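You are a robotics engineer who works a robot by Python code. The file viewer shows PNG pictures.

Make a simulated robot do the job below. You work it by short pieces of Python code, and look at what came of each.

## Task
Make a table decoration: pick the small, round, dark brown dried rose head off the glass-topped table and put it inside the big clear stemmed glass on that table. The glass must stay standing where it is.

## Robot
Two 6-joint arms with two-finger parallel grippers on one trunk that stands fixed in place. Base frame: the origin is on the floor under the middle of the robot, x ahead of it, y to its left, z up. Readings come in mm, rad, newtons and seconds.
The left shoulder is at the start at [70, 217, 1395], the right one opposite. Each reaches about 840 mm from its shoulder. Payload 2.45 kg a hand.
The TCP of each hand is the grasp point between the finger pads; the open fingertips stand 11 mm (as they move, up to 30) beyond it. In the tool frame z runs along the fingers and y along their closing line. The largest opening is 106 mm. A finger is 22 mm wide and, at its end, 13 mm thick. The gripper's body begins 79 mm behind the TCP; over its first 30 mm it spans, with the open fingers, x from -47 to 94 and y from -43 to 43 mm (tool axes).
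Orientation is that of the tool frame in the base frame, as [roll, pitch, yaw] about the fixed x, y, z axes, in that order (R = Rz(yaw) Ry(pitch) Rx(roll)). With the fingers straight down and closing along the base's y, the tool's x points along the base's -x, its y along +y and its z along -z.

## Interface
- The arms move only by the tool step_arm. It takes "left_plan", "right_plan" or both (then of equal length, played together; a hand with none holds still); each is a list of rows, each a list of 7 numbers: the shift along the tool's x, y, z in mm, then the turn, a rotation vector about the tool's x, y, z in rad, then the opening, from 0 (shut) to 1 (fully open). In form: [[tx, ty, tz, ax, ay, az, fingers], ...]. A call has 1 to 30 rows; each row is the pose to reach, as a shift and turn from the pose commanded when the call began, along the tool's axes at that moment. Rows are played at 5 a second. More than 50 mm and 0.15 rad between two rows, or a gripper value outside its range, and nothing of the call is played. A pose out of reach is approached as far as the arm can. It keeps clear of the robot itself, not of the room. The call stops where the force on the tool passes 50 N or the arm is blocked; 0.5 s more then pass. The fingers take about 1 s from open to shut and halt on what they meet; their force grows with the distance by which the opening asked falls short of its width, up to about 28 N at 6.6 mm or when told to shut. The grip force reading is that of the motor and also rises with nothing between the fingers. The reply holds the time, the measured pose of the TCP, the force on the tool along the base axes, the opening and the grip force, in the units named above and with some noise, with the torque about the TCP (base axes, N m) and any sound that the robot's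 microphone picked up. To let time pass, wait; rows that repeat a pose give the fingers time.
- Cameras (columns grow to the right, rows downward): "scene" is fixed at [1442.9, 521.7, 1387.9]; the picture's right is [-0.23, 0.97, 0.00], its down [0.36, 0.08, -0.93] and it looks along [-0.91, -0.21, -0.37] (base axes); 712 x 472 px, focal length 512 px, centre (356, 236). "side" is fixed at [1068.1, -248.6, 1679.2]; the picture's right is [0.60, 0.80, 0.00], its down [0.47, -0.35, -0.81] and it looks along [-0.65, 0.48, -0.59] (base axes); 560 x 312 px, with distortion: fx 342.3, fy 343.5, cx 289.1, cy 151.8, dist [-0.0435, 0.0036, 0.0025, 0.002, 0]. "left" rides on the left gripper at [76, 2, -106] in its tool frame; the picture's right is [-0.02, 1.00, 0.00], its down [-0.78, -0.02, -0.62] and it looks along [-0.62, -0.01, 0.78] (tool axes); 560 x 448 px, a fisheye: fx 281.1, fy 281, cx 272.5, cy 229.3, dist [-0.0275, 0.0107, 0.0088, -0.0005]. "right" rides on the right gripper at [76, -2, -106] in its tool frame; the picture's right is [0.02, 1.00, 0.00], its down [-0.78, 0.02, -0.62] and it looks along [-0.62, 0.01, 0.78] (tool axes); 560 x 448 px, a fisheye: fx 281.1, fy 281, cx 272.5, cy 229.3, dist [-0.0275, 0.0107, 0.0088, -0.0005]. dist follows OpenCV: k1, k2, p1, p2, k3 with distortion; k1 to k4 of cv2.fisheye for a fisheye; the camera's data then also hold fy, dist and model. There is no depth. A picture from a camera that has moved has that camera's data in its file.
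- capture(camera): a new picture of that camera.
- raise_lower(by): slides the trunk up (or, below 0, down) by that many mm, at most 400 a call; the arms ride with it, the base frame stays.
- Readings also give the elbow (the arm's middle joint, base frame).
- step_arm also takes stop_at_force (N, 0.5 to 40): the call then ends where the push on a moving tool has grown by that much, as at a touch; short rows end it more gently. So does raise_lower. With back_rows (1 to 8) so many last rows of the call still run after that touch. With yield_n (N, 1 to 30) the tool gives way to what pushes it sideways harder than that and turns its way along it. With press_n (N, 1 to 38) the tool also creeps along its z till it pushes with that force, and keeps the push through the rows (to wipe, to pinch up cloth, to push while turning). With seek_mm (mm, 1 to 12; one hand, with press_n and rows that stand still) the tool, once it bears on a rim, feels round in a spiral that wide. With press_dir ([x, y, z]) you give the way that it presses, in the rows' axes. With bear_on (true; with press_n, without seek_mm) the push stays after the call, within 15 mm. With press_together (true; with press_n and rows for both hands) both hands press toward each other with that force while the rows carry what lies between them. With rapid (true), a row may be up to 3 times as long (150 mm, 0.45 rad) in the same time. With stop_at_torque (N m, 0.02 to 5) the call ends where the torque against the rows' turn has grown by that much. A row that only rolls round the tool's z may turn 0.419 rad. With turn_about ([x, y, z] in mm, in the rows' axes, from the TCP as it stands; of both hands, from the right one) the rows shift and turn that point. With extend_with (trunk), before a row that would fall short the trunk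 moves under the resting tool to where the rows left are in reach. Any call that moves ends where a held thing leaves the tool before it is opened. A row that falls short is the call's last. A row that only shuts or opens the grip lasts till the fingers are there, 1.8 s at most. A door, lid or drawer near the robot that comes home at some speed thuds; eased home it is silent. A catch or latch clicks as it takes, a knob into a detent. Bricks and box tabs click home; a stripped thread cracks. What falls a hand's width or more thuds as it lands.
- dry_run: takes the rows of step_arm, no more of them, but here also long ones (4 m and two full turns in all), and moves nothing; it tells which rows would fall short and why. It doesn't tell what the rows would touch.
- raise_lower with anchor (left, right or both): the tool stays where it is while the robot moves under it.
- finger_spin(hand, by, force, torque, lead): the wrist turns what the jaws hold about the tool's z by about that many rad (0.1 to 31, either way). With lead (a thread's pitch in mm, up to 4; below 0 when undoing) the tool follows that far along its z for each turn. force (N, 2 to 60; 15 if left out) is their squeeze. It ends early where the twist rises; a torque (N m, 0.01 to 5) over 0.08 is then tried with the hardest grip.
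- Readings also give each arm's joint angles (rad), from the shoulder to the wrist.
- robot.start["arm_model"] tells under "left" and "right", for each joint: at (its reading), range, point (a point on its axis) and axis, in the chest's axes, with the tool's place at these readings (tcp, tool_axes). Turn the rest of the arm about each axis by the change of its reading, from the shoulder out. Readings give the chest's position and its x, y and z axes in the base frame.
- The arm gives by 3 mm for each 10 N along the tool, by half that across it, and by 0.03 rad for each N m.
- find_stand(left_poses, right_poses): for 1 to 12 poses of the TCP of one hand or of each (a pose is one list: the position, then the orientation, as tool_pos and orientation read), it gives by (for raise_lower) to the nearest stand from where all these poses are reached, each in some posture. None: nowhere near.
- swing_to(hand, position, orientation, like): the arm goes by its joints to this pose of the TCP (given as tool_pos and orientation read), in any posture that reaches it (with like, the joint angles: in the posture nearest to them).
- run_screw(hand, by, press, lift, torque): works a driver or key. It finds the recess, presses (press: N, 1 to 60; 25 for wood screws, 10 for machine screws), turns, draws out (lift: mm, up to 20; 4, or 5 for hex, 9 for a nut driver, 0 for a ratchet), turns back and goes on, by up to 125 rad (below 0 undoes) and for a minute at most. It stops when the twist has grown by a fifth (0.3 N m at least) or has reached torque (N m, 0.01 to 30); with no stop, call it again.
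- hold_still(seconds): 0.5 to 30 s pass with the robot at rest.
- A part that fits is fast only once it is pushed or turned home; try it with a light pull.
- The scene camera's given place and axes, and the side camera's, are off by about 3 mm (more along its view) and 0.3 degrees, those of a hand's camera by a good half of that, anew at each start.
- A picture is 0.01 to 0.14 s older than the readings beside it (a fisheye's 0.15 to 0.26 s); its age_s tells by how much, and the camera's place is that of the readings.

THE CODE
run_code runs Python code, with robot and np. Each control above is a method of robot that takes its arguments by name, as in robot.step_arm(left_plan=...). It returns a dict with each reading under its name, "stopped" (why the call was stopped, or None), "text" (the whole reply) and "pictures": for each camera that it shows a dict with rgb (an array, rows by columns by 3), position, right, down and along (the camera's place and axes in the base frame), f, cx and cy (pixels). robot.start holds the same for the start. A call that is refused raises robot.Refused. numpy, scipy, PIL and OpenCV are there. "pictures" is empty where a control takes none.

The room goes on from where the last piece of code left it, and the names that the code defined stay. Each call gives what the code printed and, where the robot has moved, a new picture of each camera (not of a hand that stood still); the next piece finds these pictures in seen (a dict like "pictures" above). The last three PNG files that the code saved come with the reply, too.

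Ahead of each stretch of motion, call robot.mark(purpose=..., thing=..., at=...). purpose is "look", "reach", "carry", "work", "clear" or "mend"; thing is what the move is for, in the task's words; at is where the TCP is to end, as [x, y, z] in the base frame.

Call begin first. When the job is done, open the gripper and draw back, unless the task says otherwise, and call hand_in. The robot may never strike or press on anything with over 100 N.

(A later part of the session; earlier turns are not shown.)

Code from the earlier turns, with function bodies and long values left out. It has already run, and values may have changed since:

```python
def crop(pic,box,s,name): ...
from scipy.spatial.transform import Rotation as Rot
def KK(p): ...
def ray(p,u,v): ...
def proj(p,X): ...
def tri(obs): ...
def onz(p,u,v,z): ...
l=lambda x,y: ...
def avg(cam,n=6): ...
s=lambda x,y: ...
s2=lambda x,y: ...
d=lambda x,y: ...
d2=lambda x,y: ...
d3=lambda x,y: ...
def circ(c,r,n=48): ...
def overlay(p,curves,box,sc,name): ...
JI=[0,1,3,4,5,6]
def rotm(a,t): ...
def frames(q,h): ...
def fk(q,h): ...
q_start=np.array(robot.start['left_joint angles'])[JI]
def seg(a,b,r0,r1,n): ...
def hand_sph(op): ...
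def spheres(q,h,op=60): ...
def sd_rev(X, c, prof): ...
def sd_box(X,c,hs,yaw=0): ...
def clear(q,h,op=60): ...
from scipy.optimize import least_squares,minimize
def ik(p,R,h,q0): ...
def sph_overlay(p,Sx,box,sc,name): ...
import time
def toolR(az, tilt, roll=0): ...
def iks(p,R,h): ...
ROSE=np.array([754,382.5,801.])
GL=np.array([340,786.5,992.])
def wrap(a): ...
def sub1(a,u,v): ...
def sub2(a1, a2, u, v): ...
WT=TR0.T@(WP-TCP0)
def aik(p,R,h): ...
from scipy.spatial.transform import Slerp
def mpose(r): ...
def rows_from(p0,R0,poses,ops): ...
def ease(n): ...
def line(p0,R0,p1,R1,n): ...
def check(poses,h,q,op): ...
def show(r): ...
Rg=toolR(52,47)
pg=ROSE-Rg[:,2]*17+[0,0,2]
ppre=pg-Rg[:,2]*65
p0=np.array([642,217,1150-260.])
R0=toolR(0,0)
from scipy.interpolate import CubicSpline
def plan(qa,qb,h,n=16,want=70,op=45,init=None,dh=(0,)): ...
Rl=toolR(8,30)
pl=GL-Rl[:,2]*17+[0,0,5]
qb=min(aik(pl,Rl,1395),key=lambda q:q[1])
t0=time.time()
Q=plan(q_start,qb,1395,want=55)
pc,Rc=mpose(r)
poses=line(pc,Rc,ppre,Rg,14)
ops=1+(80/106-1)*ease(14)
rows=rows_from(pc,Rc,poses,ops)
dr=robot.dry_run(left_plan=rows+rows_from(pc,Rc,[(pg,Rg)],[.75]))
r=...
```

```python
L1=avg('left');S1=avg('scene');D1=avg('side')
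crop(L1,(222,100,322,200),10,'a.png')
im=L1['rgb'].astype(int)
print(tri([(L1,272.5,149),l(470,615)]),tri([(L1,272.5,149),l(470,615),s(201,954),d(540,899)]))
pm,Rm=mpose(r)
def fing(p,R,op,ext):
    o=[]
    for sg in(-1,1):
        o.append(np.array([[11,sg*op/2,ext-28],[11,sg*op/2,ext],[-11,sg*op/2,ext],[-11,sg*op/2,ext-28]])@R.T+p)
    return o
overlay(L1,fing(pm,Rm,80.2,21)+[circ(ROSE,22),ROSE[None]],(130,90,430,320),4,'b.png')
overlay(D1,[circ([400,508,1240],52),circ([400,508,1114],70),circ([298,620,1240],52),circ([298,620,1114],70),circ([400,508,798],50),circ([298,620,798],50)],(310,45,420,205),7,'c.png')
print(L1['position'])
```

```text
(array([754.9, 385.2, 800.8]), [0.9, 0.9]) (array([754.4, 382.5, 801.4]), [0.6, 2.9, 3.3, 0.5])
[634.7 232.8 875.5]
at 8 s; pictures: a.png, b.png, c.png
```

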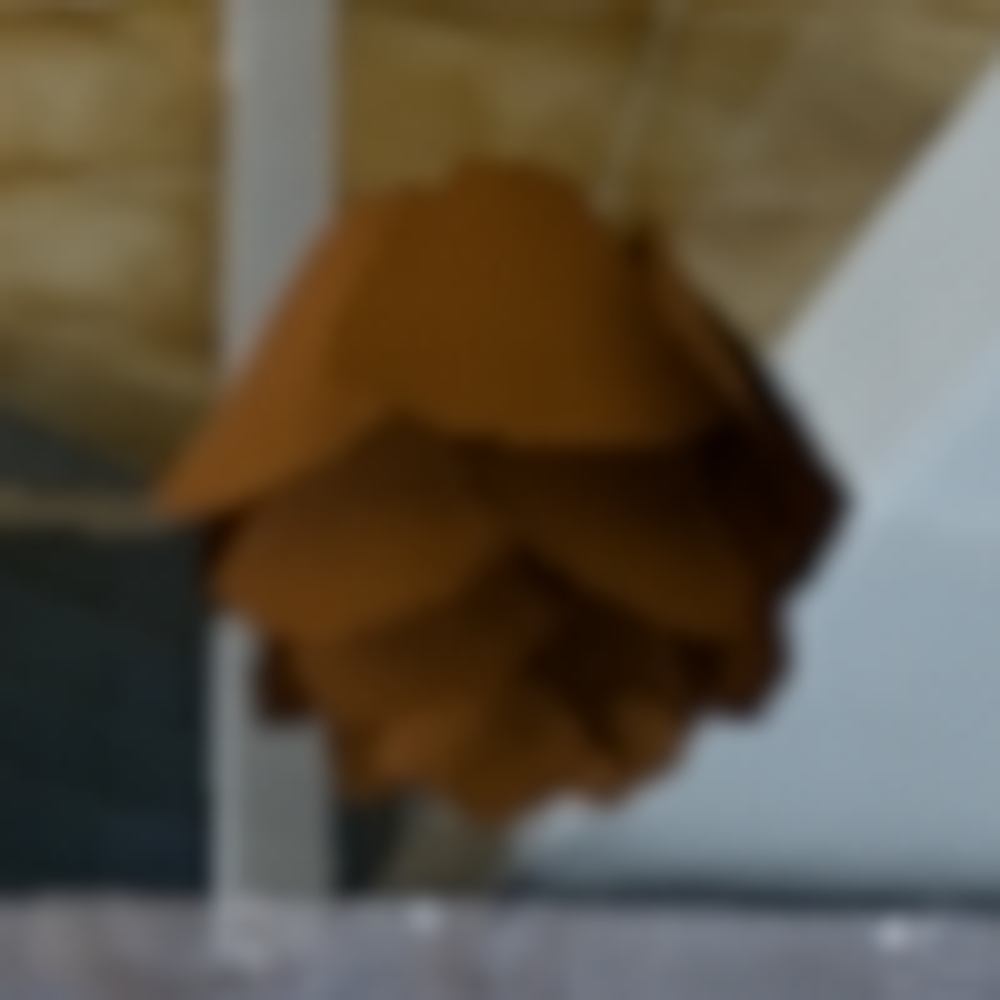

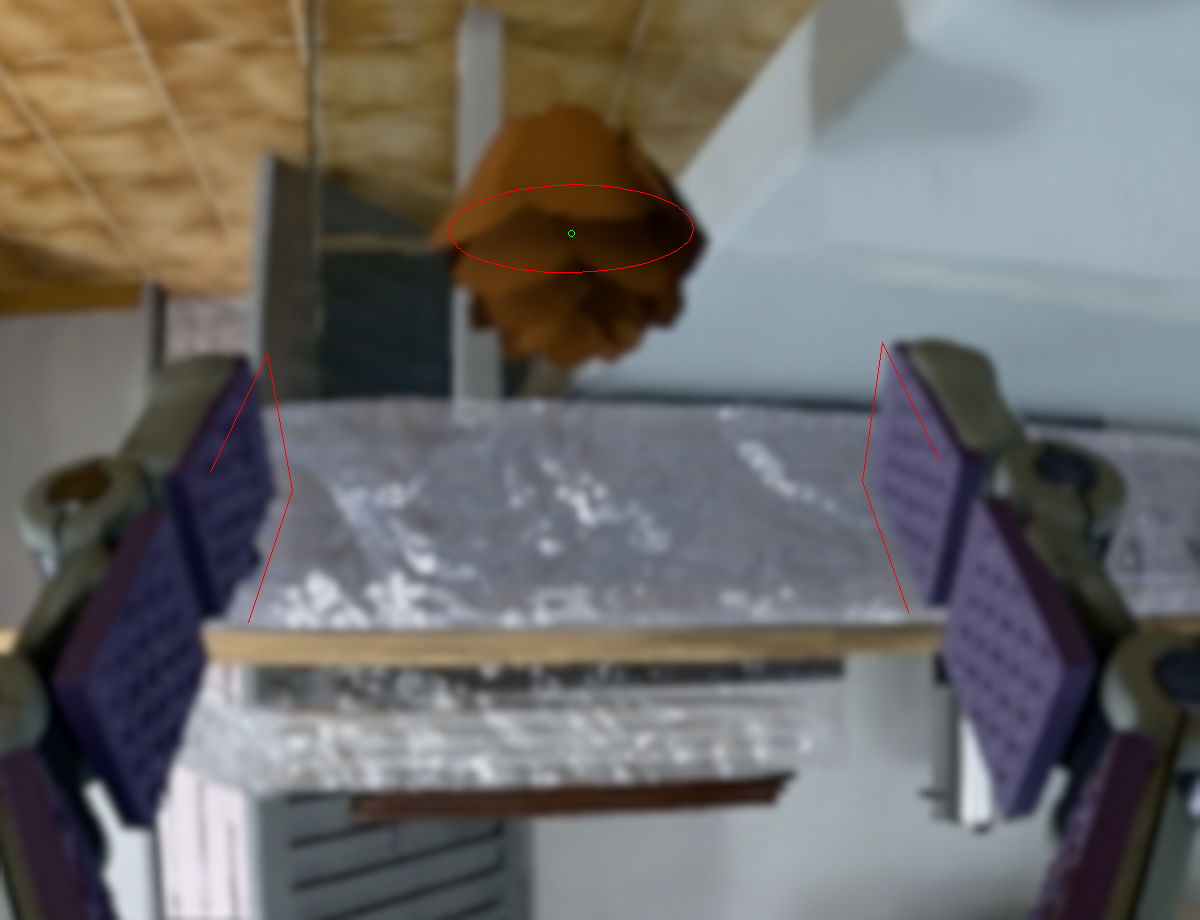

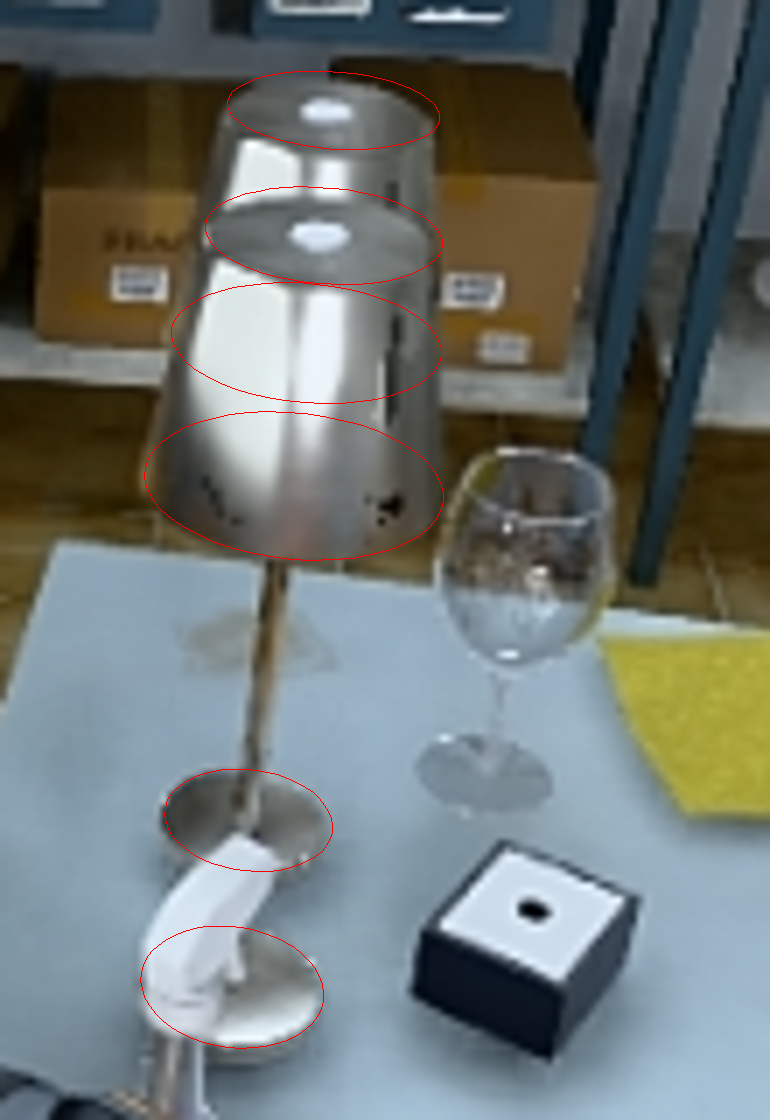

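```python
ROSE=np.array([754.5,383,801.2])
pg=ROSE-Rg[:,2]*17+[0,0,0.5]
pc,Rc=mpose(r);Rc=Rg
poses=line(pc,Rc,pg,Rg,7);ops=list((80+(68-80)*ease(7))/106)
poses+=[poses[-1]]*5;ops+=[60/106,53/106,46/106,46/106,46/106]
robot.mark(purpose='reach',thing='dried rose head',at=[float(x) for x in pg.round()])
r=robot.step_arm(left_plan=rows_from(pc,Rc,poses,ops));show(r);print(pg);print(r['text'])
L2=avg('left');crop(L2,(150,100,400,320),4,'a.png')
```

```text
stopped None
clock 11.5
left_tool_pos [749.5, 373.7, 813.7]
left_orientation [-3.14, 0.823, -2.235]
left_wrist_force [0.0, 0.8, 2.0]
left_opening 50.0
left_grasp_force 10.1
left_joint angles [0.913, 0.056, 0.0, 0.738, -0.63, -1.134, 0.991]
left_elbow [320.8, 232.4, 964.6]
chest position [5.7, 1.2, 1125.3]
right_tool_pos [642.5, -216.0, 881.0]
[746.84547292 373.20265211 813.29397212]
clock: 11.5
left_tool_pos: [749.5, 373.7, 813.7]
left_orientation: [-3.14, 0.823, -2.235]
left_wrist_force: [0.0, 0.8, 2.0]
left_mean force: [0.02, 0.2, 0.42]
left_moment: [0.01, -0.04, 0.0]
left_opening: 50.0
left_grasp_force: 10.1
left_joint angles: [0.913, 0.056, 0.0, 0.738, -0.63, -1.134, 0.991]
left_elbow: [320.8, 232.4, 964.6]
right_tool_pos: [642.5, -216.0, 881.0]
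right_orientation: [-3.14, -0.004, -3.141]
right_wrist_force: [0.3, -0.5, 0.3]
right_mean force: [0.1, -0.02, 0.12]
right_moment: [0.01, -0.03, 0.03]
right_opening: 106.0
right_grasp_force: 0.0
right_joint angles: [0.99, 0.0, 0.0, 1.035, 0.0, -2.021, 0.0]
right_elbow: [334.3, -216.1, 986.5]
left joints allow a turn about the tool's z of: [4.014, -1.92]
trunk travel left (down, up): [-597.0, 343.0]
chest position: [5.7, 1.2, 1125.3]
chest axes: [[1.0, 0.0, -0.0041], [0.0, 1.0, -0.0002], [0.0041, 0.0002, 1.0]]
at 12 s; pictures: scene, left, side, a.png
```

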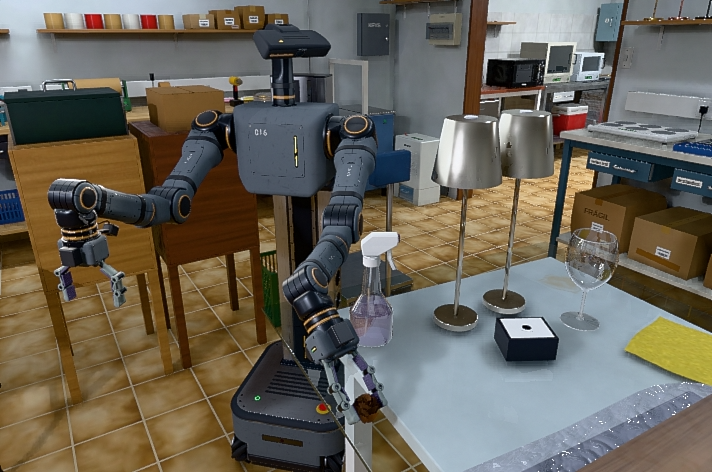

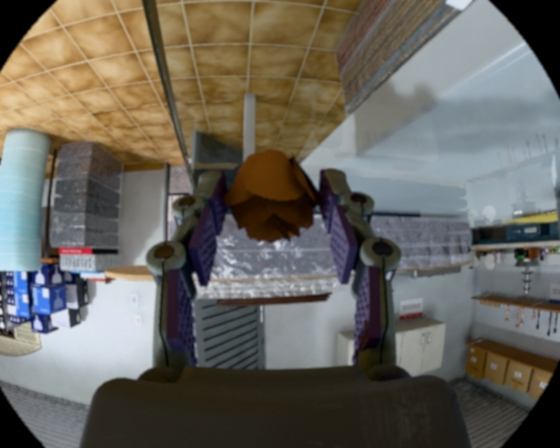

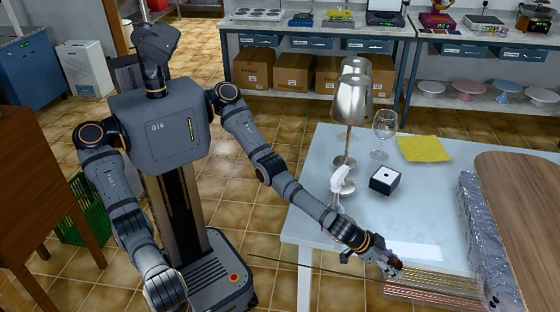

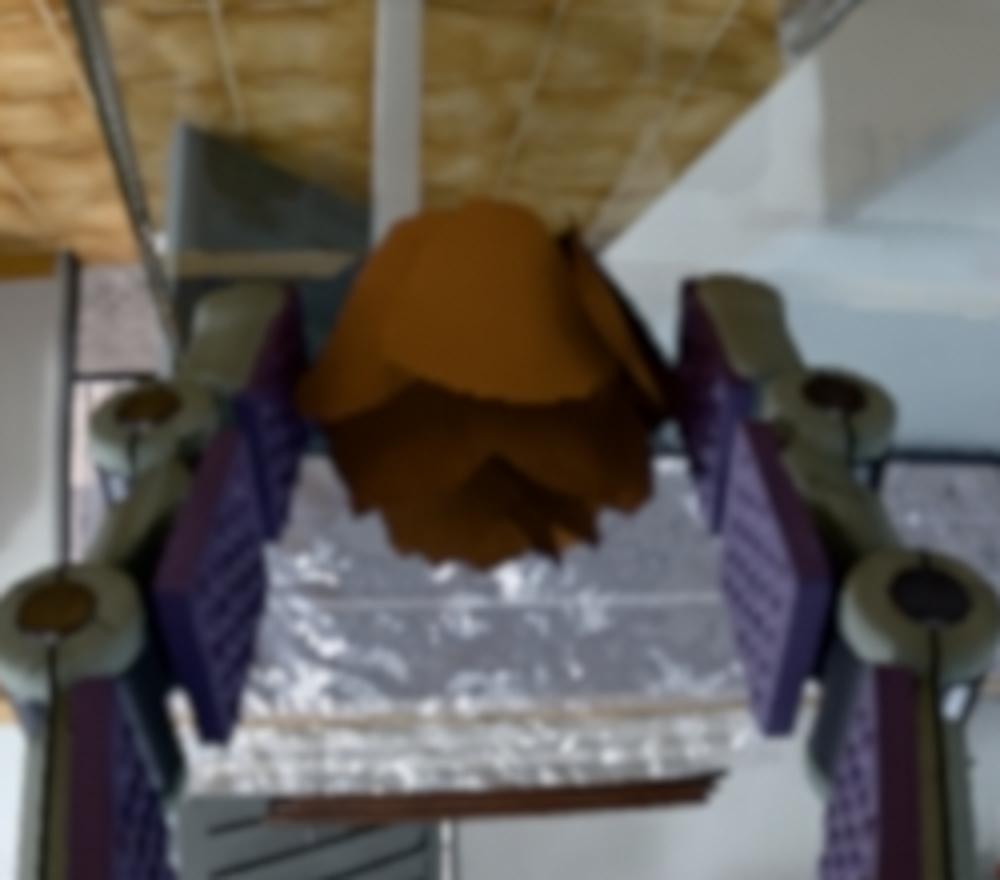

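```python
qg=np.array(r['left_joint angles'])[JI]
print(fk(qg,1125.3)[0]-mpose(r)[0])
for h in range(1125,1400,30): print(h,{k:int(v) for k,v in clear(qg,h,50).items()})
pm,Rm=mpose(r)
RT=np.array([0,0,15.5]);print('rose in tool',Rm.T@(ROSE-pm))
def solve_at(c,h,tilt,q4,q0):
    def f(x):
        q=np.array([x[0],x[1],q4,x[2],x[3],x[4]]);p,R=fk(q,h)
        return np.r_[p+R@RT-c,300*(np.arccos(-R[2,2])-np.radians(tilt)),300*R[2,1]]
    z=least_squares(f,np.array(q0)[[0,1,3,4,5]]);x=z.x
    return np.array([x[0],x[1],q4,x[2],x[3],x[4]]),np.linalg.norm(z.fun)
for h in(1340,1365,1390):
  for tilt in(28,35,42):
    for q4 in(.5,.6):
      o=[]
      for dz in(18,45,75):
        q,e=solve_at(GL+[0,0,dz],h,tilt,q4,[0,1.25,.5,2,-1,-1.2]);R=fk(q,h)[1]
        o.append(f"{q.round(2)} az{np.degrees(np.arctan2(R[1,2],R[0,2])):.0f} c{clear(q,h,50)['lamp2']:.0f} e{e:.0f}")
      print(h,tilt,*o)
```

```text
[-3.40935818 -0.1938065   3.49864594]
1125 {'lamp1': 187, 'lamp2': 274, 'bottle': 31, 'table': 23, 'board': 181}
1155 {'lamp1': 170, 'lamp2': 261, 'bottle': 31, 'table': 53, 'board': 181}
1185 {'lamp1': 157, 'lamp2': 252, 'bottle': 31, 'table': 83, 'board': 181}
1215 {'lamp1': 146, 'lamp2': 245, 'bottle': 33, 'table': 113, 'board': 181}
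1245 {'lamp1': 140, 'lamp2': 241, 'bottle': 43, 'table': 143, 'board': 185}
1275 {'lamp1': 139, 'lamp2': 240, 'bottle': 61, 'table': 173, 'board': 193}
1305 {'lamp1': 141, 'lamp2': 242, 'bottle': 83, 'table': 203, 'board': 204}
1335 {'lamp1': 146, 'lamp2': 246, 'bottle': 109, 'table': 233, 'board': 220}
1365 {'lamp1': 150, 'lamp2': 250, 'bottle': 116, 'table': 263, 'board': 237}
1395 {'lamp1': 154, 'lamp2': 254, 'bottle': 128, 'table': 293, 'board': 257}
rose in tool [ 2.0891705   1.82146667 16.1263023 ]
1340 28 [ 0.02  1.35  0.5   1.92 -1.22 -1.29] az-6 c50 e0 [ 0.03  1.4   0.5   1.93 -1.28 -1.31] az-9 c54 e0 [ 0.06  1.44  0.5   1.93 -1.34 -1.33] az-11 c50 e0
1340 28 [-0.26  1.43  0.6   2.19 -1.11 -1.23] az-3 c53 e0 [-0.43  1.53  0.6   2.41 -1.13 -1.3 ] az-6 c56 e0 [-0.38  1.57  0.6   2.35 -1.18 -1.26] az-7 c49 e11
1340 35 [-0.17  1.38  0.5   2.25 -1.15 -1.41] az-6 c56 e0 [-0.21  1.43  0.5   2.32 -1.21 -1.43] az-8 c58 e0 [-0.34  1.52  0.5   2.47 -1.24 -1.46] az-11 c51 e0
1340 35 [-0.51  1.47  0.6   2.6  -1.03 -1.42] az-4 c54 e0 [-0.68  1.57  0.6   2.81 -1.05 -1.46] az-5 c57 e10 [-0.51  1.57  0.6   2.59 -1.1  -1.36] az-6 c51 e26
1340 42 [-0.32  1.38  0.5   2.55 -1.11 -1.54] az-5 c57 e0 [-0.41  1.45  0.5   2.66 -1.16 -1.56] az-8 c60 e0 [-0.71  1.57  0.5   3.   -1.19 -1.63] az-10 c51 e5
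1340 42 [-0.67  1.48  0.6   2.93 -1.   -1.59] az-3 c55 e0 [-0.85  1.57  0.6   3.16 -1.02 -1.64] az-4 c56 e14 [-0.7   1.57  0.6   2.96 -1.04 -1.54] az-5 c55 e35
1365 28 [ 0.01  1.31  0.5   1.91 -1.16 -1.25] az-3 c48 e0 [ 0.02  1.36  0.5   1.92 -1.23 -1.29] az-6 c54 e0 [ 0.04  1.4   0.5   1.93 -1.29 -1.32] az-9 c49 e0
1365 28 [-0.2   1.37  0.6   2.1  -1.06 -1.18] az0 c51 e0 [-0.27  1.44  0.6   2.2  -1.11 -1.23] az-3 c54 e0 [-0.52  1.57  0.6   2.51 -1.12 -1.32] az-6 c48 e1
1365 35 [-0.14  1.33  0.5   2.21 -1.1  -1.38] az-3 c53 e0 [-0.17  1.38  0.5   2.25 -1.16 -1.41] az-6 c57 e0 [-0.22  1.44  0.5   2.33 -1.21 -1.44] az-9 c50 e0
1365 35 [-0.38  1.39  0.6   2.44 -0.99 -1.35] az-1 c51 e0 [-0.53  1.48  0.6   2.63 -1.03 -1.42] az-4 c56 e0 [-0.66  1.57  0.6   2.78 -1.05 -1.44] az-5 c49 e13
1365 42 [-0.27  1.32  0.5   2.48 -1.05 -1.52] az-3 c54 e0 [-0.32  1.38  0.5   2.56 -1.11 -1.54] az-5 c59 e0 [-0.44  1.46  0.5   2.7  -1.17 -1.57] az-8 c50 e0
1365 42 [-0.5   1.39  0.6   2.73 -0.95 -1.52] az-0 c52 e0 [-0.69  1.49  0.6   2.96 -1.01 -1.59] az-3 c58 e0 [-0.83  1.57  0.6   3.13 -1.02 -1.62] az-4 c51 e17
1390 28 [ 0.01  1.27  0.5   1.88 -1.09 -1.21] az1 c46 e0 [ 0.02  1.31  0.5   1.91 -1.16 -1.26] az-3 c53 e0 [ 0.02  1.36  0.5   1.93 -1.24 -1.3 ] az-7 c48 e0
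1390 28 [-0.17  1.32  0.6   2.02 -1.01 -1.12] az4 c49 e0 [-0.21  1.38  0.6   2.1  -1.07 -1.18] az0 c52 e0 [-0.28  1.45  0.6   2.22 -1.12 -1.24] az-4 c47 e0
1390 35 [-0.12  1.28  0.5   2.17 -1.04 -1.35] az0 c51 e0 [-0.14  1.33  0.5   2.21 -1.1  -1.39] az-3 c56 e0 [-0.18  1.39  0.5   2.27 -1.17 -1.42] az-7 c49 e0
1390 35 [-0.31  1.33  0.6   2.33 -0.94 -1.3 ] az3 c49 e0 [-0.38  1.4   0.6   2.45 -1.   -1.36] az-1 c54 e0 [-0.58  1.51  0.6   2.7  -1.04 -1.44] az-4 c47 e0
1390 42 [-0.23  1.27  0.5   2.43 -0.99 -1.49] az1 c51 e0 [-0.27  1.33  0.5   2.49 -1.06 -1.52] az-3 c57 e0 [-0.34  1.39  0.5   2.57 -1.12 -1.54] az-6 c49 e0
1390 42 [-0.41  1.32  0.6   2.61 -0.9  -1.47] az3 c49 e0 [-0.51  1.39  0.6   2.74 -0.96 -1.52] az-1 c55 e0 [-0.78  1.52  0.6   3.07 -1.01 -1.63] az-4 c48 e0
at 12 s; pictures: none, as the robot has not moved
```

```python
robot.mark(purpose='carry',thing='dried rose head',at=[332.,787.,1023.])
r=robot.raise_lower(by=260);show(r)
H=r['chest position'][2];qa=np.array(r['left_joint angles'])[JI]
qb,e=solve_at(GL+[0,0,62],H,32,.51,[0,1.25,.5,2,-1,-1.2]);print(qb,e)
Q=plan(qa,qb,H,want=65,op=50)
for q in Q: print(fk(q,H)[0].round(),q.round(2),{k:int(v) for k,v in clear(q,H,50).items()})
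pc,Rc=mpose(r)
dr=robot.dry_run(left_plan=rows_from(pc,Rc,[fk(q,H) for q in Q[1:]],[46/106]*30));print(dr['text'])
```

```text
stopped None
clock 15.4
left_tool_pos [748.8, 373.2, 1072.2]
left_orientation [3.14, 0.821, -2.238]
left_wrist_force [0.0, 0.5, 0.5]
left_opening 50.0
left_grasp_force 10.3
left_joint angles [0.909, 0.056, 0.0, 0.749, -0.627, -1.14, 0.986]
left_elbow [323.6, 233.9, 1223.0]
chest position [6.6, 0.4, 1382.8]
right_tool_pos [642.1, -217.9, 1141.7]
[-0.11532162  1.37692355  0.51        2.13784487 -1.17287417 -1.35396151] 7.319853678150708e-13
[ 745.  373. 1076.] [ 0.91  0.06  0.75 -0.63 -1.14  0.99] {'lamp1': 152, 'lamp2': 252, 'bottle': 123, 'table': 282, 'board': 250}
[ 761.  411. 1126.] [ 0.99  0.15  0.76 -0.46 -1.14  0.85] {'lamp1': 129, 'lamp2': 230, 'bottle': 153, 'table': 330, 'board': 266}
[ 771.  447. 1180.] [ 1.06  0.23  0.78 -0.3  -1.14  0.71] {'lamp1': 104, 'lamp2': 209, 'bottle': 194, 'table': 382, 'board': 297}
[ 774.  481. 1234.] [ 1.13  0.32  0.79 -0.14 -1.15  0.57] {'lamp1': 81, 'lamp2': 188, 'bottle': 223, 'table': 434, 'board': 335}
[ 770.  514. 1286.] [ 1.19  0.41  0.8   0.02 -1.15  0.44] {'lamp1': 69, 'lamp2': 170, 'bottle': 250, 'table': 456, 'board': 377}
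[ 759.  545. 1332.] [ 1.24  0.51  0.81  0.19 -1.15  0.3 ] {'lamp1': 64, 'lamp2': 154, 'bottle': 273, 'table': 472, 'board': 418}
[ 742.  575. 1368.] [ 1.28  0.6   0.81  0.35 -1.15  0.16] {'lamp1': 64, 'lamp2': 141, 'bottle': 292, 'table': 484, 'board': 451}
[ 721.  603. 1395.] [ 1.29  0.69  0.82  0.51 -1.15  0.02] {'lamp1': 68, 'lamp2': 125, 'bottle': 310, 'table': 491, 'board': 477}
[ 697.  630. 1412.] [ 1.29  0.78  0.82  0.67 -1.16 -0.12] {'lamp1': 73, 'lamp2': 109, 'bottle': 323, 'table': 496, 'board': 494}
[ 672.  655. 1420.] [ 1.27  0.87  0.81  0.84 -1.16 -0.25] {'lamp1': 79, 'lamp2': 96, 'bottle': 334, 'table': 497, 'board': 503}
[ 645.  677. 1420.] [ 1.23  0.96  0.8   1.   -1.16 -0.39] {'lamp1': 88, 'lamp2': 85, 'bottle': 346, 'table': 497, 'board': 504}
[ 619.  697. 1410.] [ 1.16  1.04  0.79  1.16 -1.16 -0.53] {'lamp1': 100, 'lamp2': 79, 'bottle': 357, 'table': 495, 'board': 497}
[ 593.  715. 1389.] [ 1.07  1.12  0.77  1.32 -1.16 -0.67] {'lamp1': 111, 'lamp2': 75, 'bottle': 369, 'table': 492, 'board': 479}
[ 566.  731. 1356.] [ 0.94  1.19  0.74  1.49 -1.17 -0.8 ] {'lamp1': 125, 'lamp2': 69, 'bottle': 382, 'table': 490, 'board': 450}
[ 536.  745. 1307.] [ 0.77  1.26  0.7   1.65 -1.17 -0.94] {'lamp1': 142, 'lamp2': 66, 'bottle': 395, 'table': 485, 'board': 407}
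[ 496.  759. 1241.] [ 0.54  1.32  0.65  1.81 -1.17 -1.08] {'lamp1': 159, 'lamp2': 62, 'bottle': 373, 'table': 434, 'board': 350}
[ 433.  773. 1156.] [ 0.25  1.36  0.59  1.98 -1.17 -1.22] {'lamp1': 152, 'lamp2': 51, 'bottle': 355, 'table': 361, 'board': 292}
[ 332.  787. 1067.] [-0.12  1.38  0.51  2.14 -1.17 -1.35] {'lamp1': 176, 'lamp2': 50, 'bottle': 380, 'table': 274, 'board': 274}
every row is in reach
at 15 s; pictures: scene, right, left, side
```

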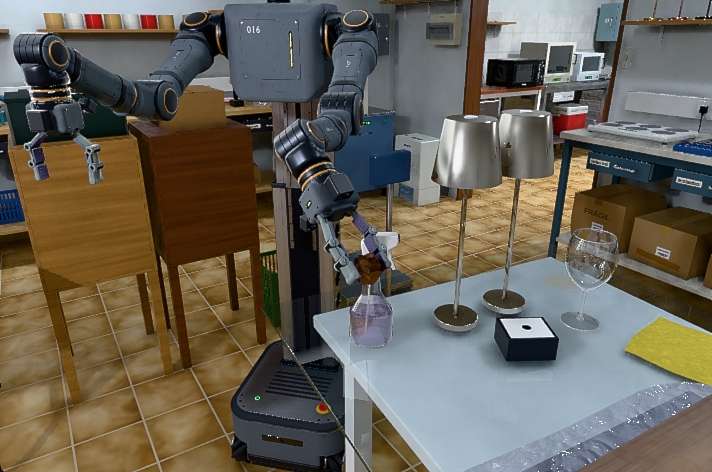

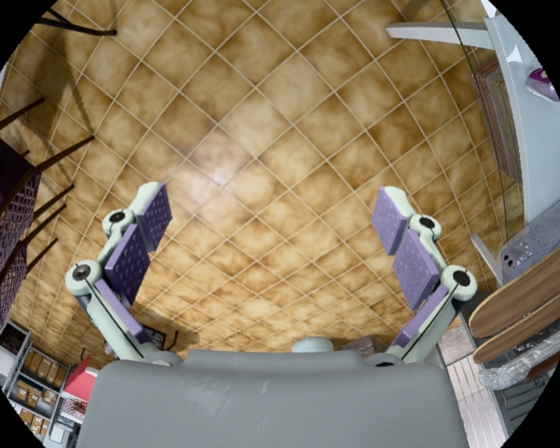

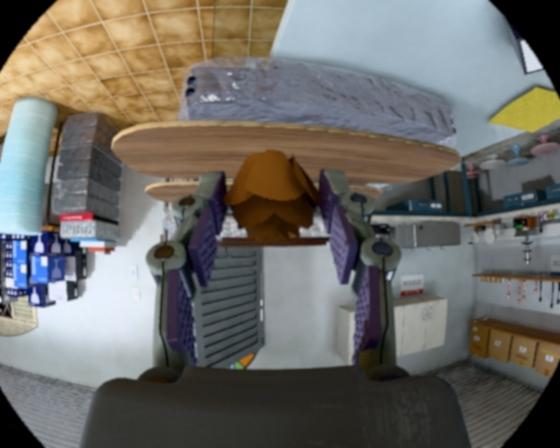

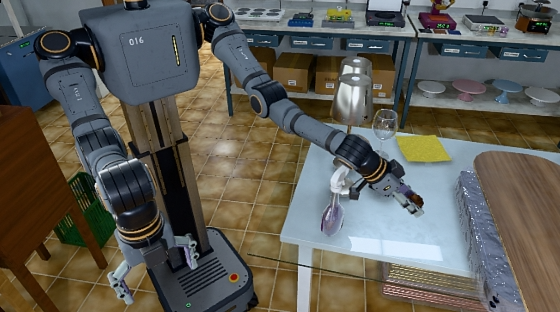

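```python
from scipy.sparse import lil_matrix
def plan2(Qi,h,want=60,op=50):
    qa,qb=Qi[0],Qi[-1];n=len(Qi)-2;W=np.array([1,1.6,1,.5,.6,.35])*.6
    def feat(q):
        p,R=fk(q,h);return np.r_[q*W,p/300,R[:,2]*.8,R[:,1]*.6]
    fa,fb=feat(qa),feat(qb);m=len(fa)
    def f(x):
        X=x.reshape(n,6);Fq=np.vstack([fa]+[feat(q) for q in X]+[fb])
        o=[np.diff(Fq,axis=0).ravel()*30,np.diff(Fq,2,axis=0).ravel()*90]
        for q in X:
            c=clear(q,h,op);o.append([max(0,want-c[k]) for k in('lamp1','lamp2','bottle')]+[300*max(0,0.54-q[2]),300*max(0,-1.75-q[4]),300*max(0,q[1]-1.38)])
        return np.concatenate(o)
    k0=(2*n+1)*m;sp=lil_matrix((k0+6*n,6*n))
    for i in range(n):
        sp[i*m:(i+2)*m,i*6:i*6+6]=1
        sp[(n+1+max(0,i-1))*m:(n+1+min(n,i+2))*m,i*6:i*6+6]=1
        sp[k0+6*i:k0+6*i+6,i*6:i*6+6]=1
    z=least_squares(f,Qi[1:-1].ravel(),jac_sparsity=sp,max_nfev=150)
    return np.vstack([qa,z.x.reshape(n,6),qb])
Q2=plan2(Q,H)
Pp=np.array([fk(q,H)[0] for q in Q2]);sl=np.r_[0,np.cumsum(np.linalg.norm(np.diff(Pp,axis=0),axis=1))];print(sl[-1])
cs=CubicSpline(sl/sl[-1],Q2)
v=np.minimum(1,np.minimum((np.arange(30)+.8)/3.5,(30-np.arange(30)-.3)/9));uu=np.cumsum(v)/v.sum()
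QQ=cs(uu)
pa,Ra=fk(qa,H);off=pc-pa;print(off,Rot.from_matrix(Rc@Ra.T).as_rotvec())
poses=[(fk(q,H)[0]+off*(1-u),fk(q,H)[1]) for q,u in zip(QQ,uu)]
pp,RR=pc,Rc
for q,(p,R) in zip(QQ,poses):
    c=clear(q,H,50);c2=clear(q,H-25,50)
    print(p.round(),q.round(2),'tilt',round(np.degrees(np.arccos(-R[2,2]))),'step',round(np.linalg.norm(p-pp)),round(Rot.from_matrix(R@RR.T).magnitude(),3),int(c['lamp1']),int(c['lamp2']));pp,RR=p,R
rows=rows_from(pc,Rg,poses,[46/106]*30)
print(robot.dry_run(left_plan=rows)['text'])
```

```text
761.599199928838
[ 3.35410637 -0.04513441 -3.61201248] [-0.002141    0.006019   -0.00041764]
[ 749.  379. 1077.] [ 0.92  0.07  0.75 -0.6  -1.15  0.96] tilt 47 step 7 0.009 149 249
[ 748.  391. 1087.] [ 0.95  0.1   0.74 -0.54 -1.18  0.9 ] tilt 45 step 16 0.034 141 242
[ 747.  410. 1104.] [ 0.99  0.14  0.73 -0.46 -1.22  0.82] tilt 42 step 25 0.051 130 232
[ 742.  434. 1124.] [ 1.04  0.2   0.72 -0.37 -1.27  0.72] tilt 39 step 32 0.061 115 218
[ 735.  457. 1144.] [ 1.09  0.25  0.7  -0.28 -1.32  0.62] tilt 36 step 32 0.059 98 205
[ 726.  480. 1164.] [ 1.14  0.31  0.68 -0.21 -1.37  0.53] tilt 33 step 32 0.057 83 193
[ 715.  503. 1182.] [ 1.18  0.36  0.67 -0.14 -1.41  0.44] tilt 30 step 32 0.055 71 181
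[ 702.  526. 1200.] [ 1.22  0.42  0.65 -0.07 -1.45  0.35] tilt 28 step 32 0.053 63 171
[ 687.  549. 1215.] [ 1.25  0.48  0.64 -0.01 -1.49  0.26] tilt 26 step 32 0.051 59 161
[ 670.  572. 1228.] [ 1.28  0.54  0.63  0.06 -1.52  0.16] tilt 25 step 32 0.05 58 151
[ 651.  596. 1239.] [ 1.29  0.6   0.63  0.13 -1.55  0.08] tilt 24 step 32 0.05 59 137
[ 631.  619. 1246.] [ 1.29  0.67  0.64  0.2  -1.58 -0.01] tilt 23 step 32 0.05 59 122
[ 610.  641. 1251.] [ 1.28  0.74  0.65  0.28 -1.6  -0.1 ] tilt 23 step 32 0.05 60 105
[ 587.  663. 1254.] [ 1.25  0.81  0.67  0.37 -1.61 -0.18] tilt 23 step 32 0.051 62 90
[ 563.  684. 1254.] [ 1.21  0.89  0.68  0.47 -1.62 -0.26] tilt 24 step 32 0.052 68 77
[ 539.  703. 1251.] [ 1.16  0.97  0.69  0.58 -1.61 -0.34] tilt 25 step 32 0.053 75 68
[ 514.  722. 1246.] [ 1.09  1.04  0.7   0.7  -1.6  -0.42] tilt 26 step 32 0.054 87 62
[ 489.  739. 1236.] [ 1.    1.12  0.69  0.84 -1.57 -0.51] tilt 27 step 32 0.055 104 58
[ 466.  754. 1222.] [ 0.89  1.2   0.68  0.99 -1.52 -0.6 ] tilt 28 step 31 0.055 123 58
[ 444.  766. 1203.] [ 0.75  1.26  0.66  1.16 -1.47 -0.69] tilt 29 step 31 0.053 141 59
[ 424.  776. 1181.] [ 0.61  1.3   0.63  1.32 -1.4  -0.8 ] tilt 29 step 31 0.051 156 64
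[ 406.  783. 1157.] [ 0.46  1.34  0.6   1.49 -1.34 -0.9 ] tilt 30 step 30 0.047 161 61
[ 389.  787. 1136.] [ 0.32  1.36  0.57  1.64 -1.29 -1.  ] tilt 30 step 27 0.041 162 59
[ 375.  789. 1118.] [ 0.2   1.37  0.55  1.77 -1.25 -1.09] tilt 31 step 23 0.035 163 58
[ 363.  790. 1103.] [ 0.11  1.38  0.54  1.88 -1.22 -1.17] tilt 31 step 20 0.029 166 58
[ 352.  790. 1090.] [ 0.03  1.38  0.53  1.97 -1.2  -1.23] tilt 31 step 16 0.024 169 53
[ 344.  789. 1080.] [-0.03  1.38  0.52  2.04 -1.19 -1.28] tilt 32 step 13 0.019 171 50
[ 337.  788. 1073.] [-0.08  1.38  0.51  2.09 -1.18 -1.32] tilt 32 step 9 0.014 174 50
[ 333.  788. 1069.] [-0.1   1.38  0.51  2.12 -1.17 -1.34] tilt 32 step 6 0.009 175 50
[ 332.  787. 1067.] [-0.12  1.38  0.51  2.14 -1.17 -1.35] tilt 32 step 2 0.004 176 50
every row is in reach
at 15 s; pictures: scene, side
```

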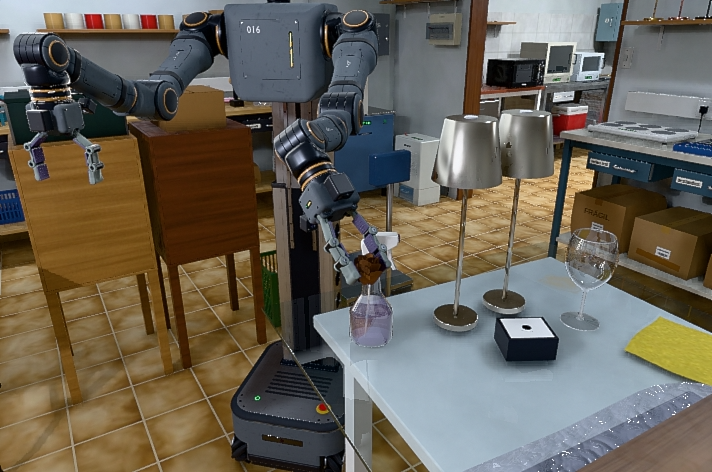

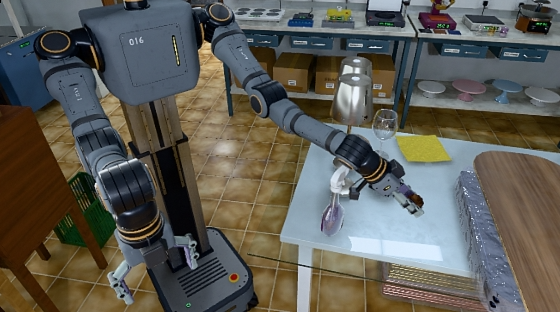

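```python
def sag(q,h):
    p,R=fk(q,h);w=p+R@WT-np.array([70,217,h]);w[2]=0
    return 3.35*w/np.linalg.norm(w)+[0,0,-3.6]
qb2,e=solve_at(GL+[0,0,62]-sag(qb,H),H,32,.51,qb)
QQ2=QQ+(qb2-qb)*(uu[:,None]**3)
poses=[(fk(q,H)[0]+sag(q,H),fk(q,H)[1]) for q in QQ2]
rows=rows_from(pc,Rg,poses,[46/106]*30)
dr=robot.dry_run(left_plan=rows);print(dr['text'],qb2)
if 'every row is in reach' in dr['text']:
    robot.mark(purpose='carry',thing='dried rose head',at=[332.,787.,1023.])
    r=robot.step_arm(left_plan=rows);show(r)
    pm,Rm=mpose(r);print(pm-poses[-1][0],Rot.from_matrix(Rm@poses[-1][1].T).as_rotvec())
    print(clear(np.array(r['left_joint angles'])[JI],r['chest position'][2],50))
```

```text
every row is in reach [-0.12194612  1.38482737  0.51        2.15087376 -1.19422785 -1.38304956]
stopped None
clock 22.2
left_tool_pos [331.2, 789.5, 1066.6]
left_orientation [-3.136, 0.56, 3.01]
left_wrist_force [-0.9, -0.4, -0.6]
left_opening 50.0
left_grasp_force 10.5
left_joint angles [0.091, 1.33, 0.0, 0.414, 1.953, -1.255, -1.407]
left_elbow [106.1, 506.6, 1315.2]
chest position [3.8, 2.4, 1383.3]
right_tool_pos [642.2, -216.0, 1140.6]
[-0.66080883  1.86595367 -0.54474549] [-0.00489002 -0.00078012  0.00384278]
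{'lamp1': np.float64(178.16179505133613), 'lamp2': np.float64(51.39399202181146), 'bottle': np.float64(383.3717096290155), 'table': np.float64(275.4861408030051), 'board': np.float64(275.81340144830983)}
at 22 s; pictures: scene, left, side
```

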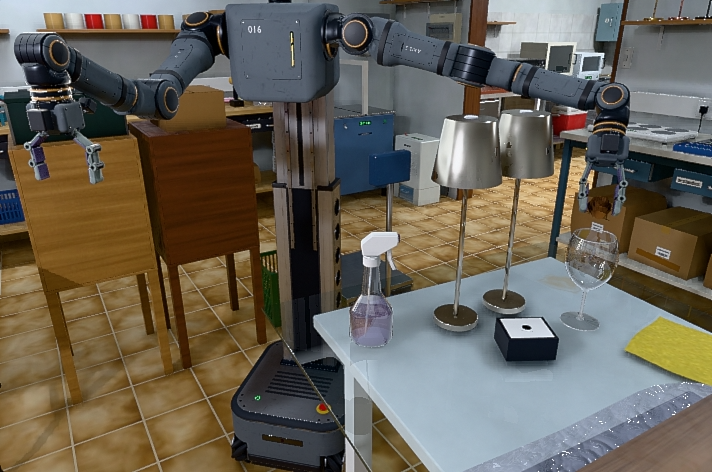

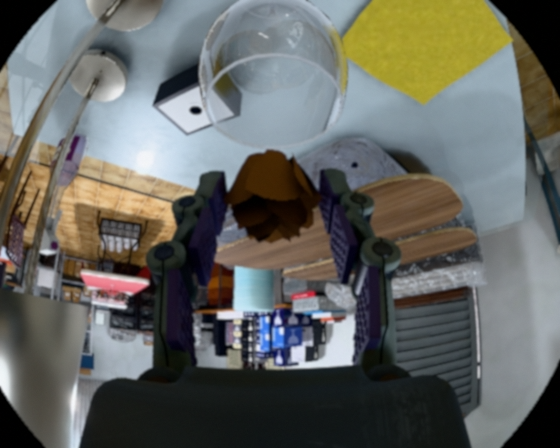

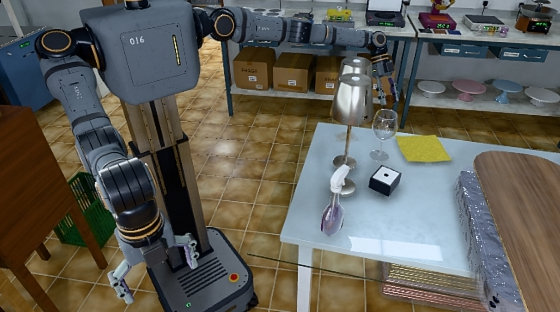

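```python
pcmd,Rcmd=poses[-1]
L3=avg('left');S3=avg('scene');D3=avg('side')
crop(L3,(185,0,365,170),7,'a.png')
overlay(L3,[circ(GL,44),GL[None]]+fing(pm,Rm,50,28),(170,0,380,270),5,'b.png')
overlay(S3,[circ(GL,44),(pm+Rm@RT)[None]]+fing(pm,Rm,50,28),(550,150,650,300),8,'c.png')
```

```text
at 22 s; pictures: a.png, b.png, c.png
```

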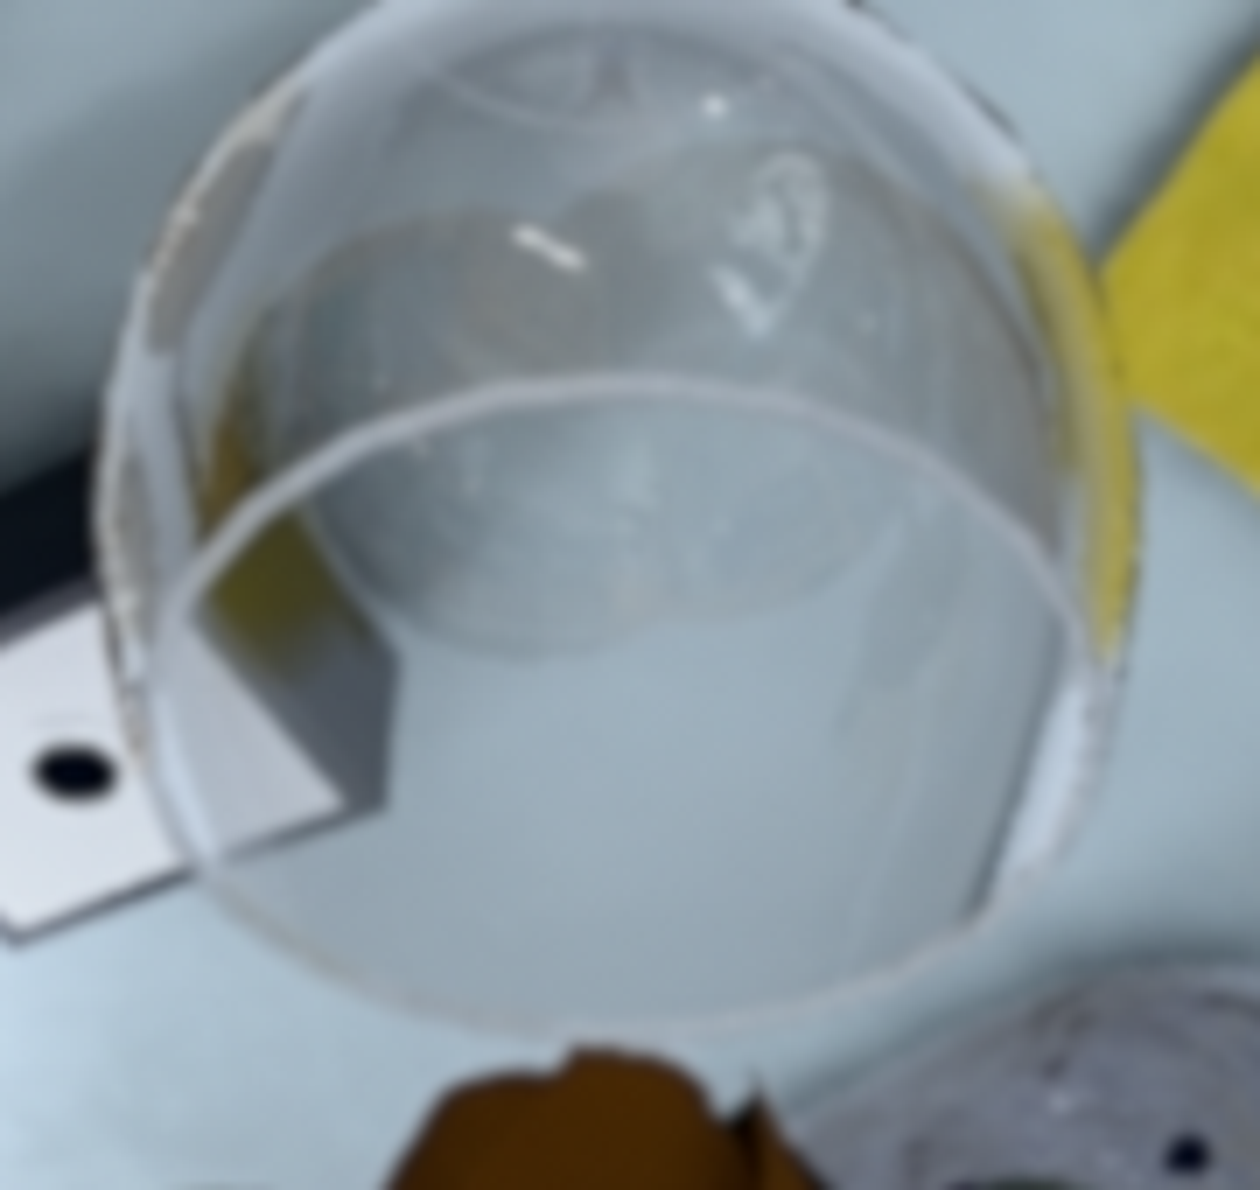

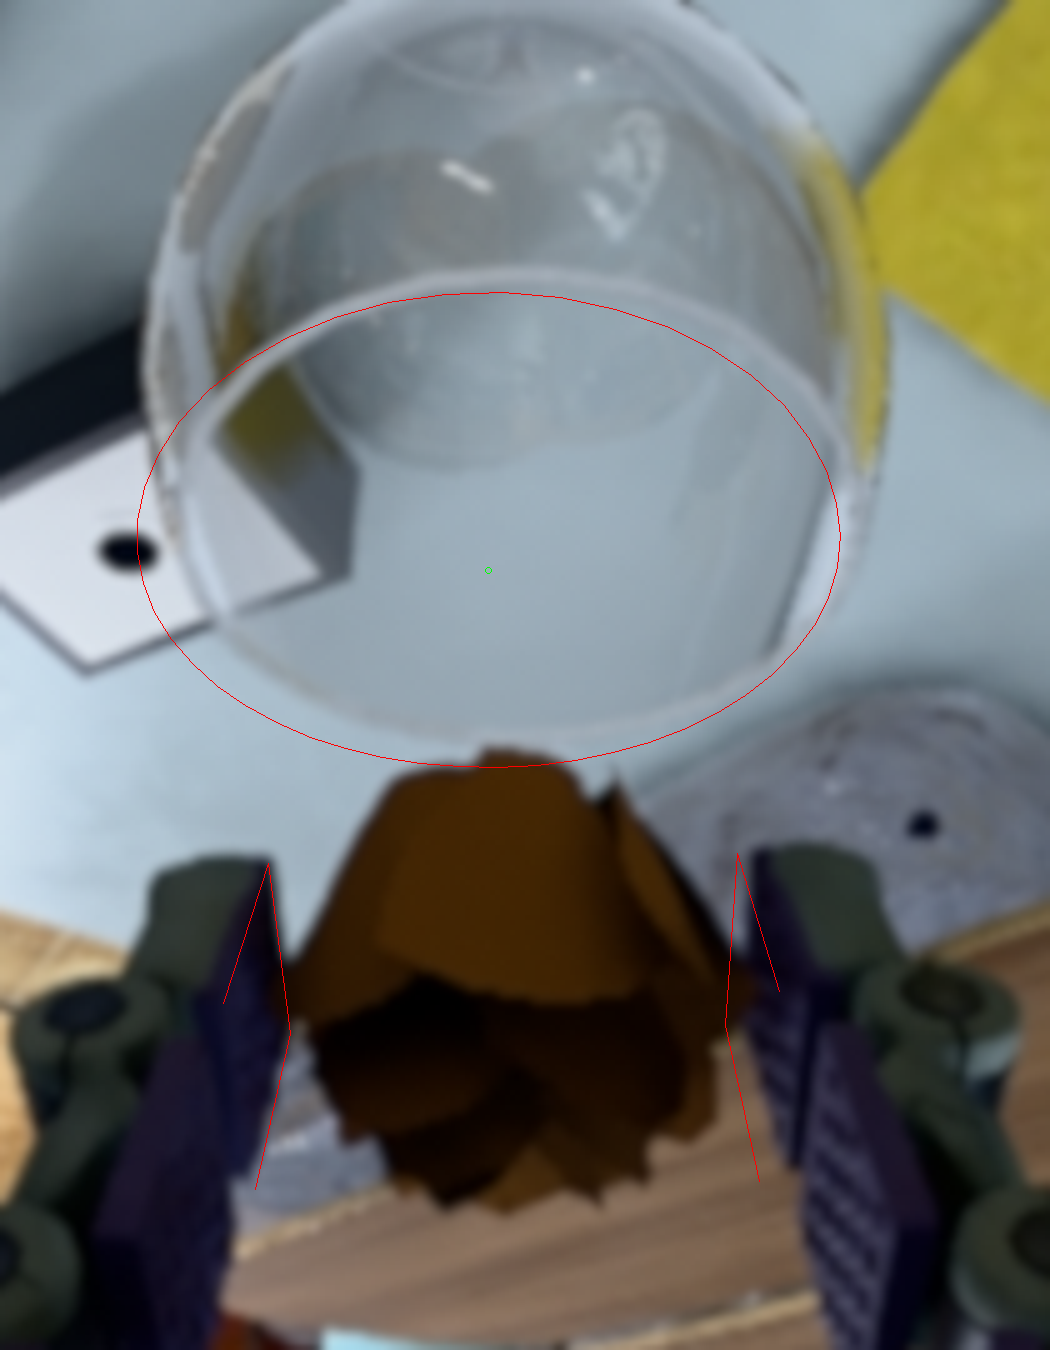

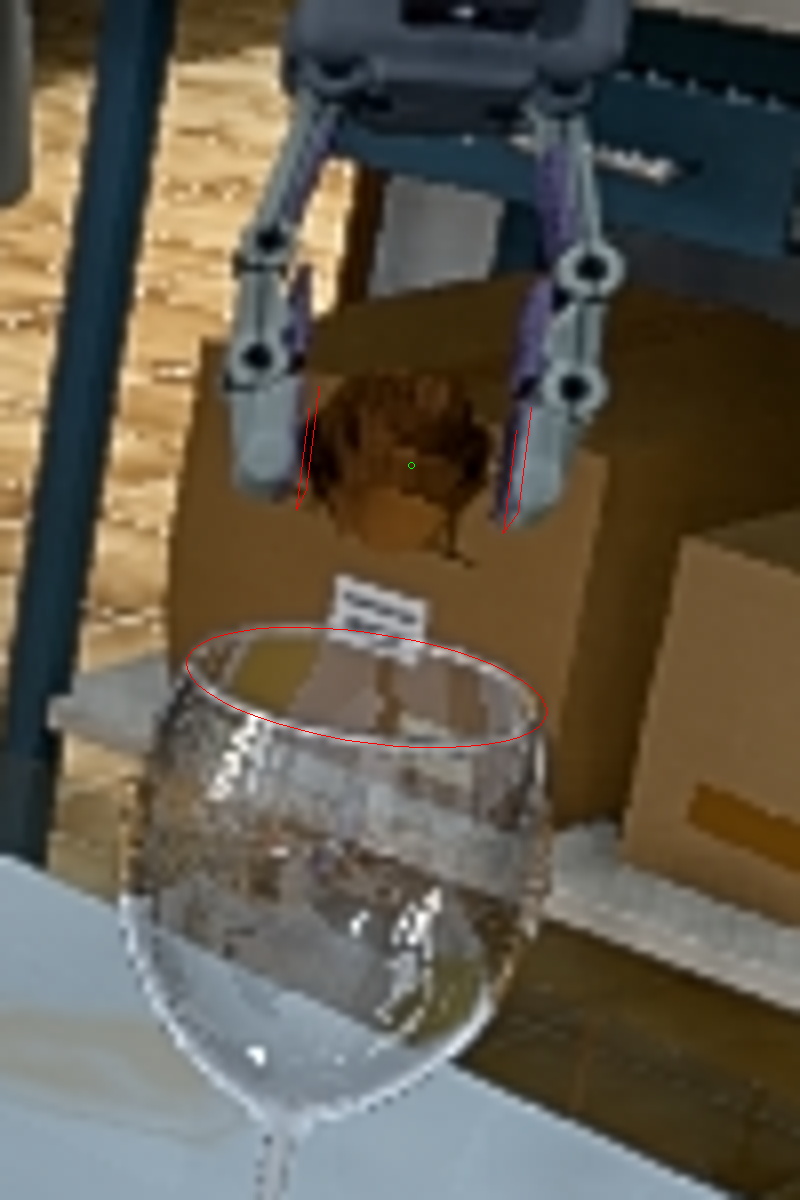

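```python
ptsL=np.array([(630,386),(480,398),(350,445),(250,520),(180,610),(155,720),(215,885),(300,955),(420,1005),(560,1030),(700,1028),(850,995),(970,935),(1085,770),(1060,600),(980,500),(880,435),(770,398)])/7+[185-.5,-.5]
for z in(984,987,990,993):
    X=np.array([onz(L3,u,v,z) for u,v in ptsL])[:,:2]
    f=least_squares(lambda c:np.linalg.norm(X-c[:2],axis=1)-c[2],[340,787,43]);c=f.x
    print(z,c.round(1),f.fun.std().round(2),'scene',((proj(S3,[c[0],c[1],z])[0]-[550,150]+.5)*8).round(),'side',((proj(D3,[c[0],c[1],z])[0]-[355,95]+.5)*14).round())
print('obs scene rim centre (367,686), finger offset obs-model ~(-9,-6); side obs (448,272)')
print(tri([(L3,185+75/7-.5,772/7-.5),s(680,712),d(505,541)]))
pts=[(pm+Rm@RT)[None]]+fing(pm,Rm,50,28)+[circ(GL,43)]
overlay(D3,pts,(355,55,415,145),12,'a.png')
print(tri([(L3,272,196),(S3,550+402/8-.5,150+460/8-.5)]),pm+Rm@RT)
# rose in the tool frame from the hand camera, given its 50 mm width
o,da=ray(L3,225,199);o,db=ray(L3,320.5,200);ang=np.arccos(da@db);dist=25.3/np.tan(ang/2);dm=(da+db)/np.linalg.norm(da+db)
print(Rm.T@(o+dm*dist-pm))
```

```text
984 [343.8 790.1  44. ] 0.27 scene [376. 720.] side [463. 289.]
987 [340.8 790.5  43. ] 0.28 scene [377. 705.] side [458. 276.]
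990 [337.7 790.9  42. ] 0.27 scene [379. 691.] side [452. 262.]
993 [334.7 791.3  41. ] 0.25 scene [380. 676.] side [447. 248.]
obs scene rim centre (367,686), finger offset obs-model ~(-9,-6); side obs (448,272)
(array([479. , 656.4, 830. ]), [1.2, 1.8, 1.0])
(array([ 334. ,  788.6, 1053.2]), [1.4, 1.4]) [ 339.35069969  788.33375182 1053.46775116]
[-1.37030189  1.20765386 19.10405838]
at 22 s; pictures: a.png
```

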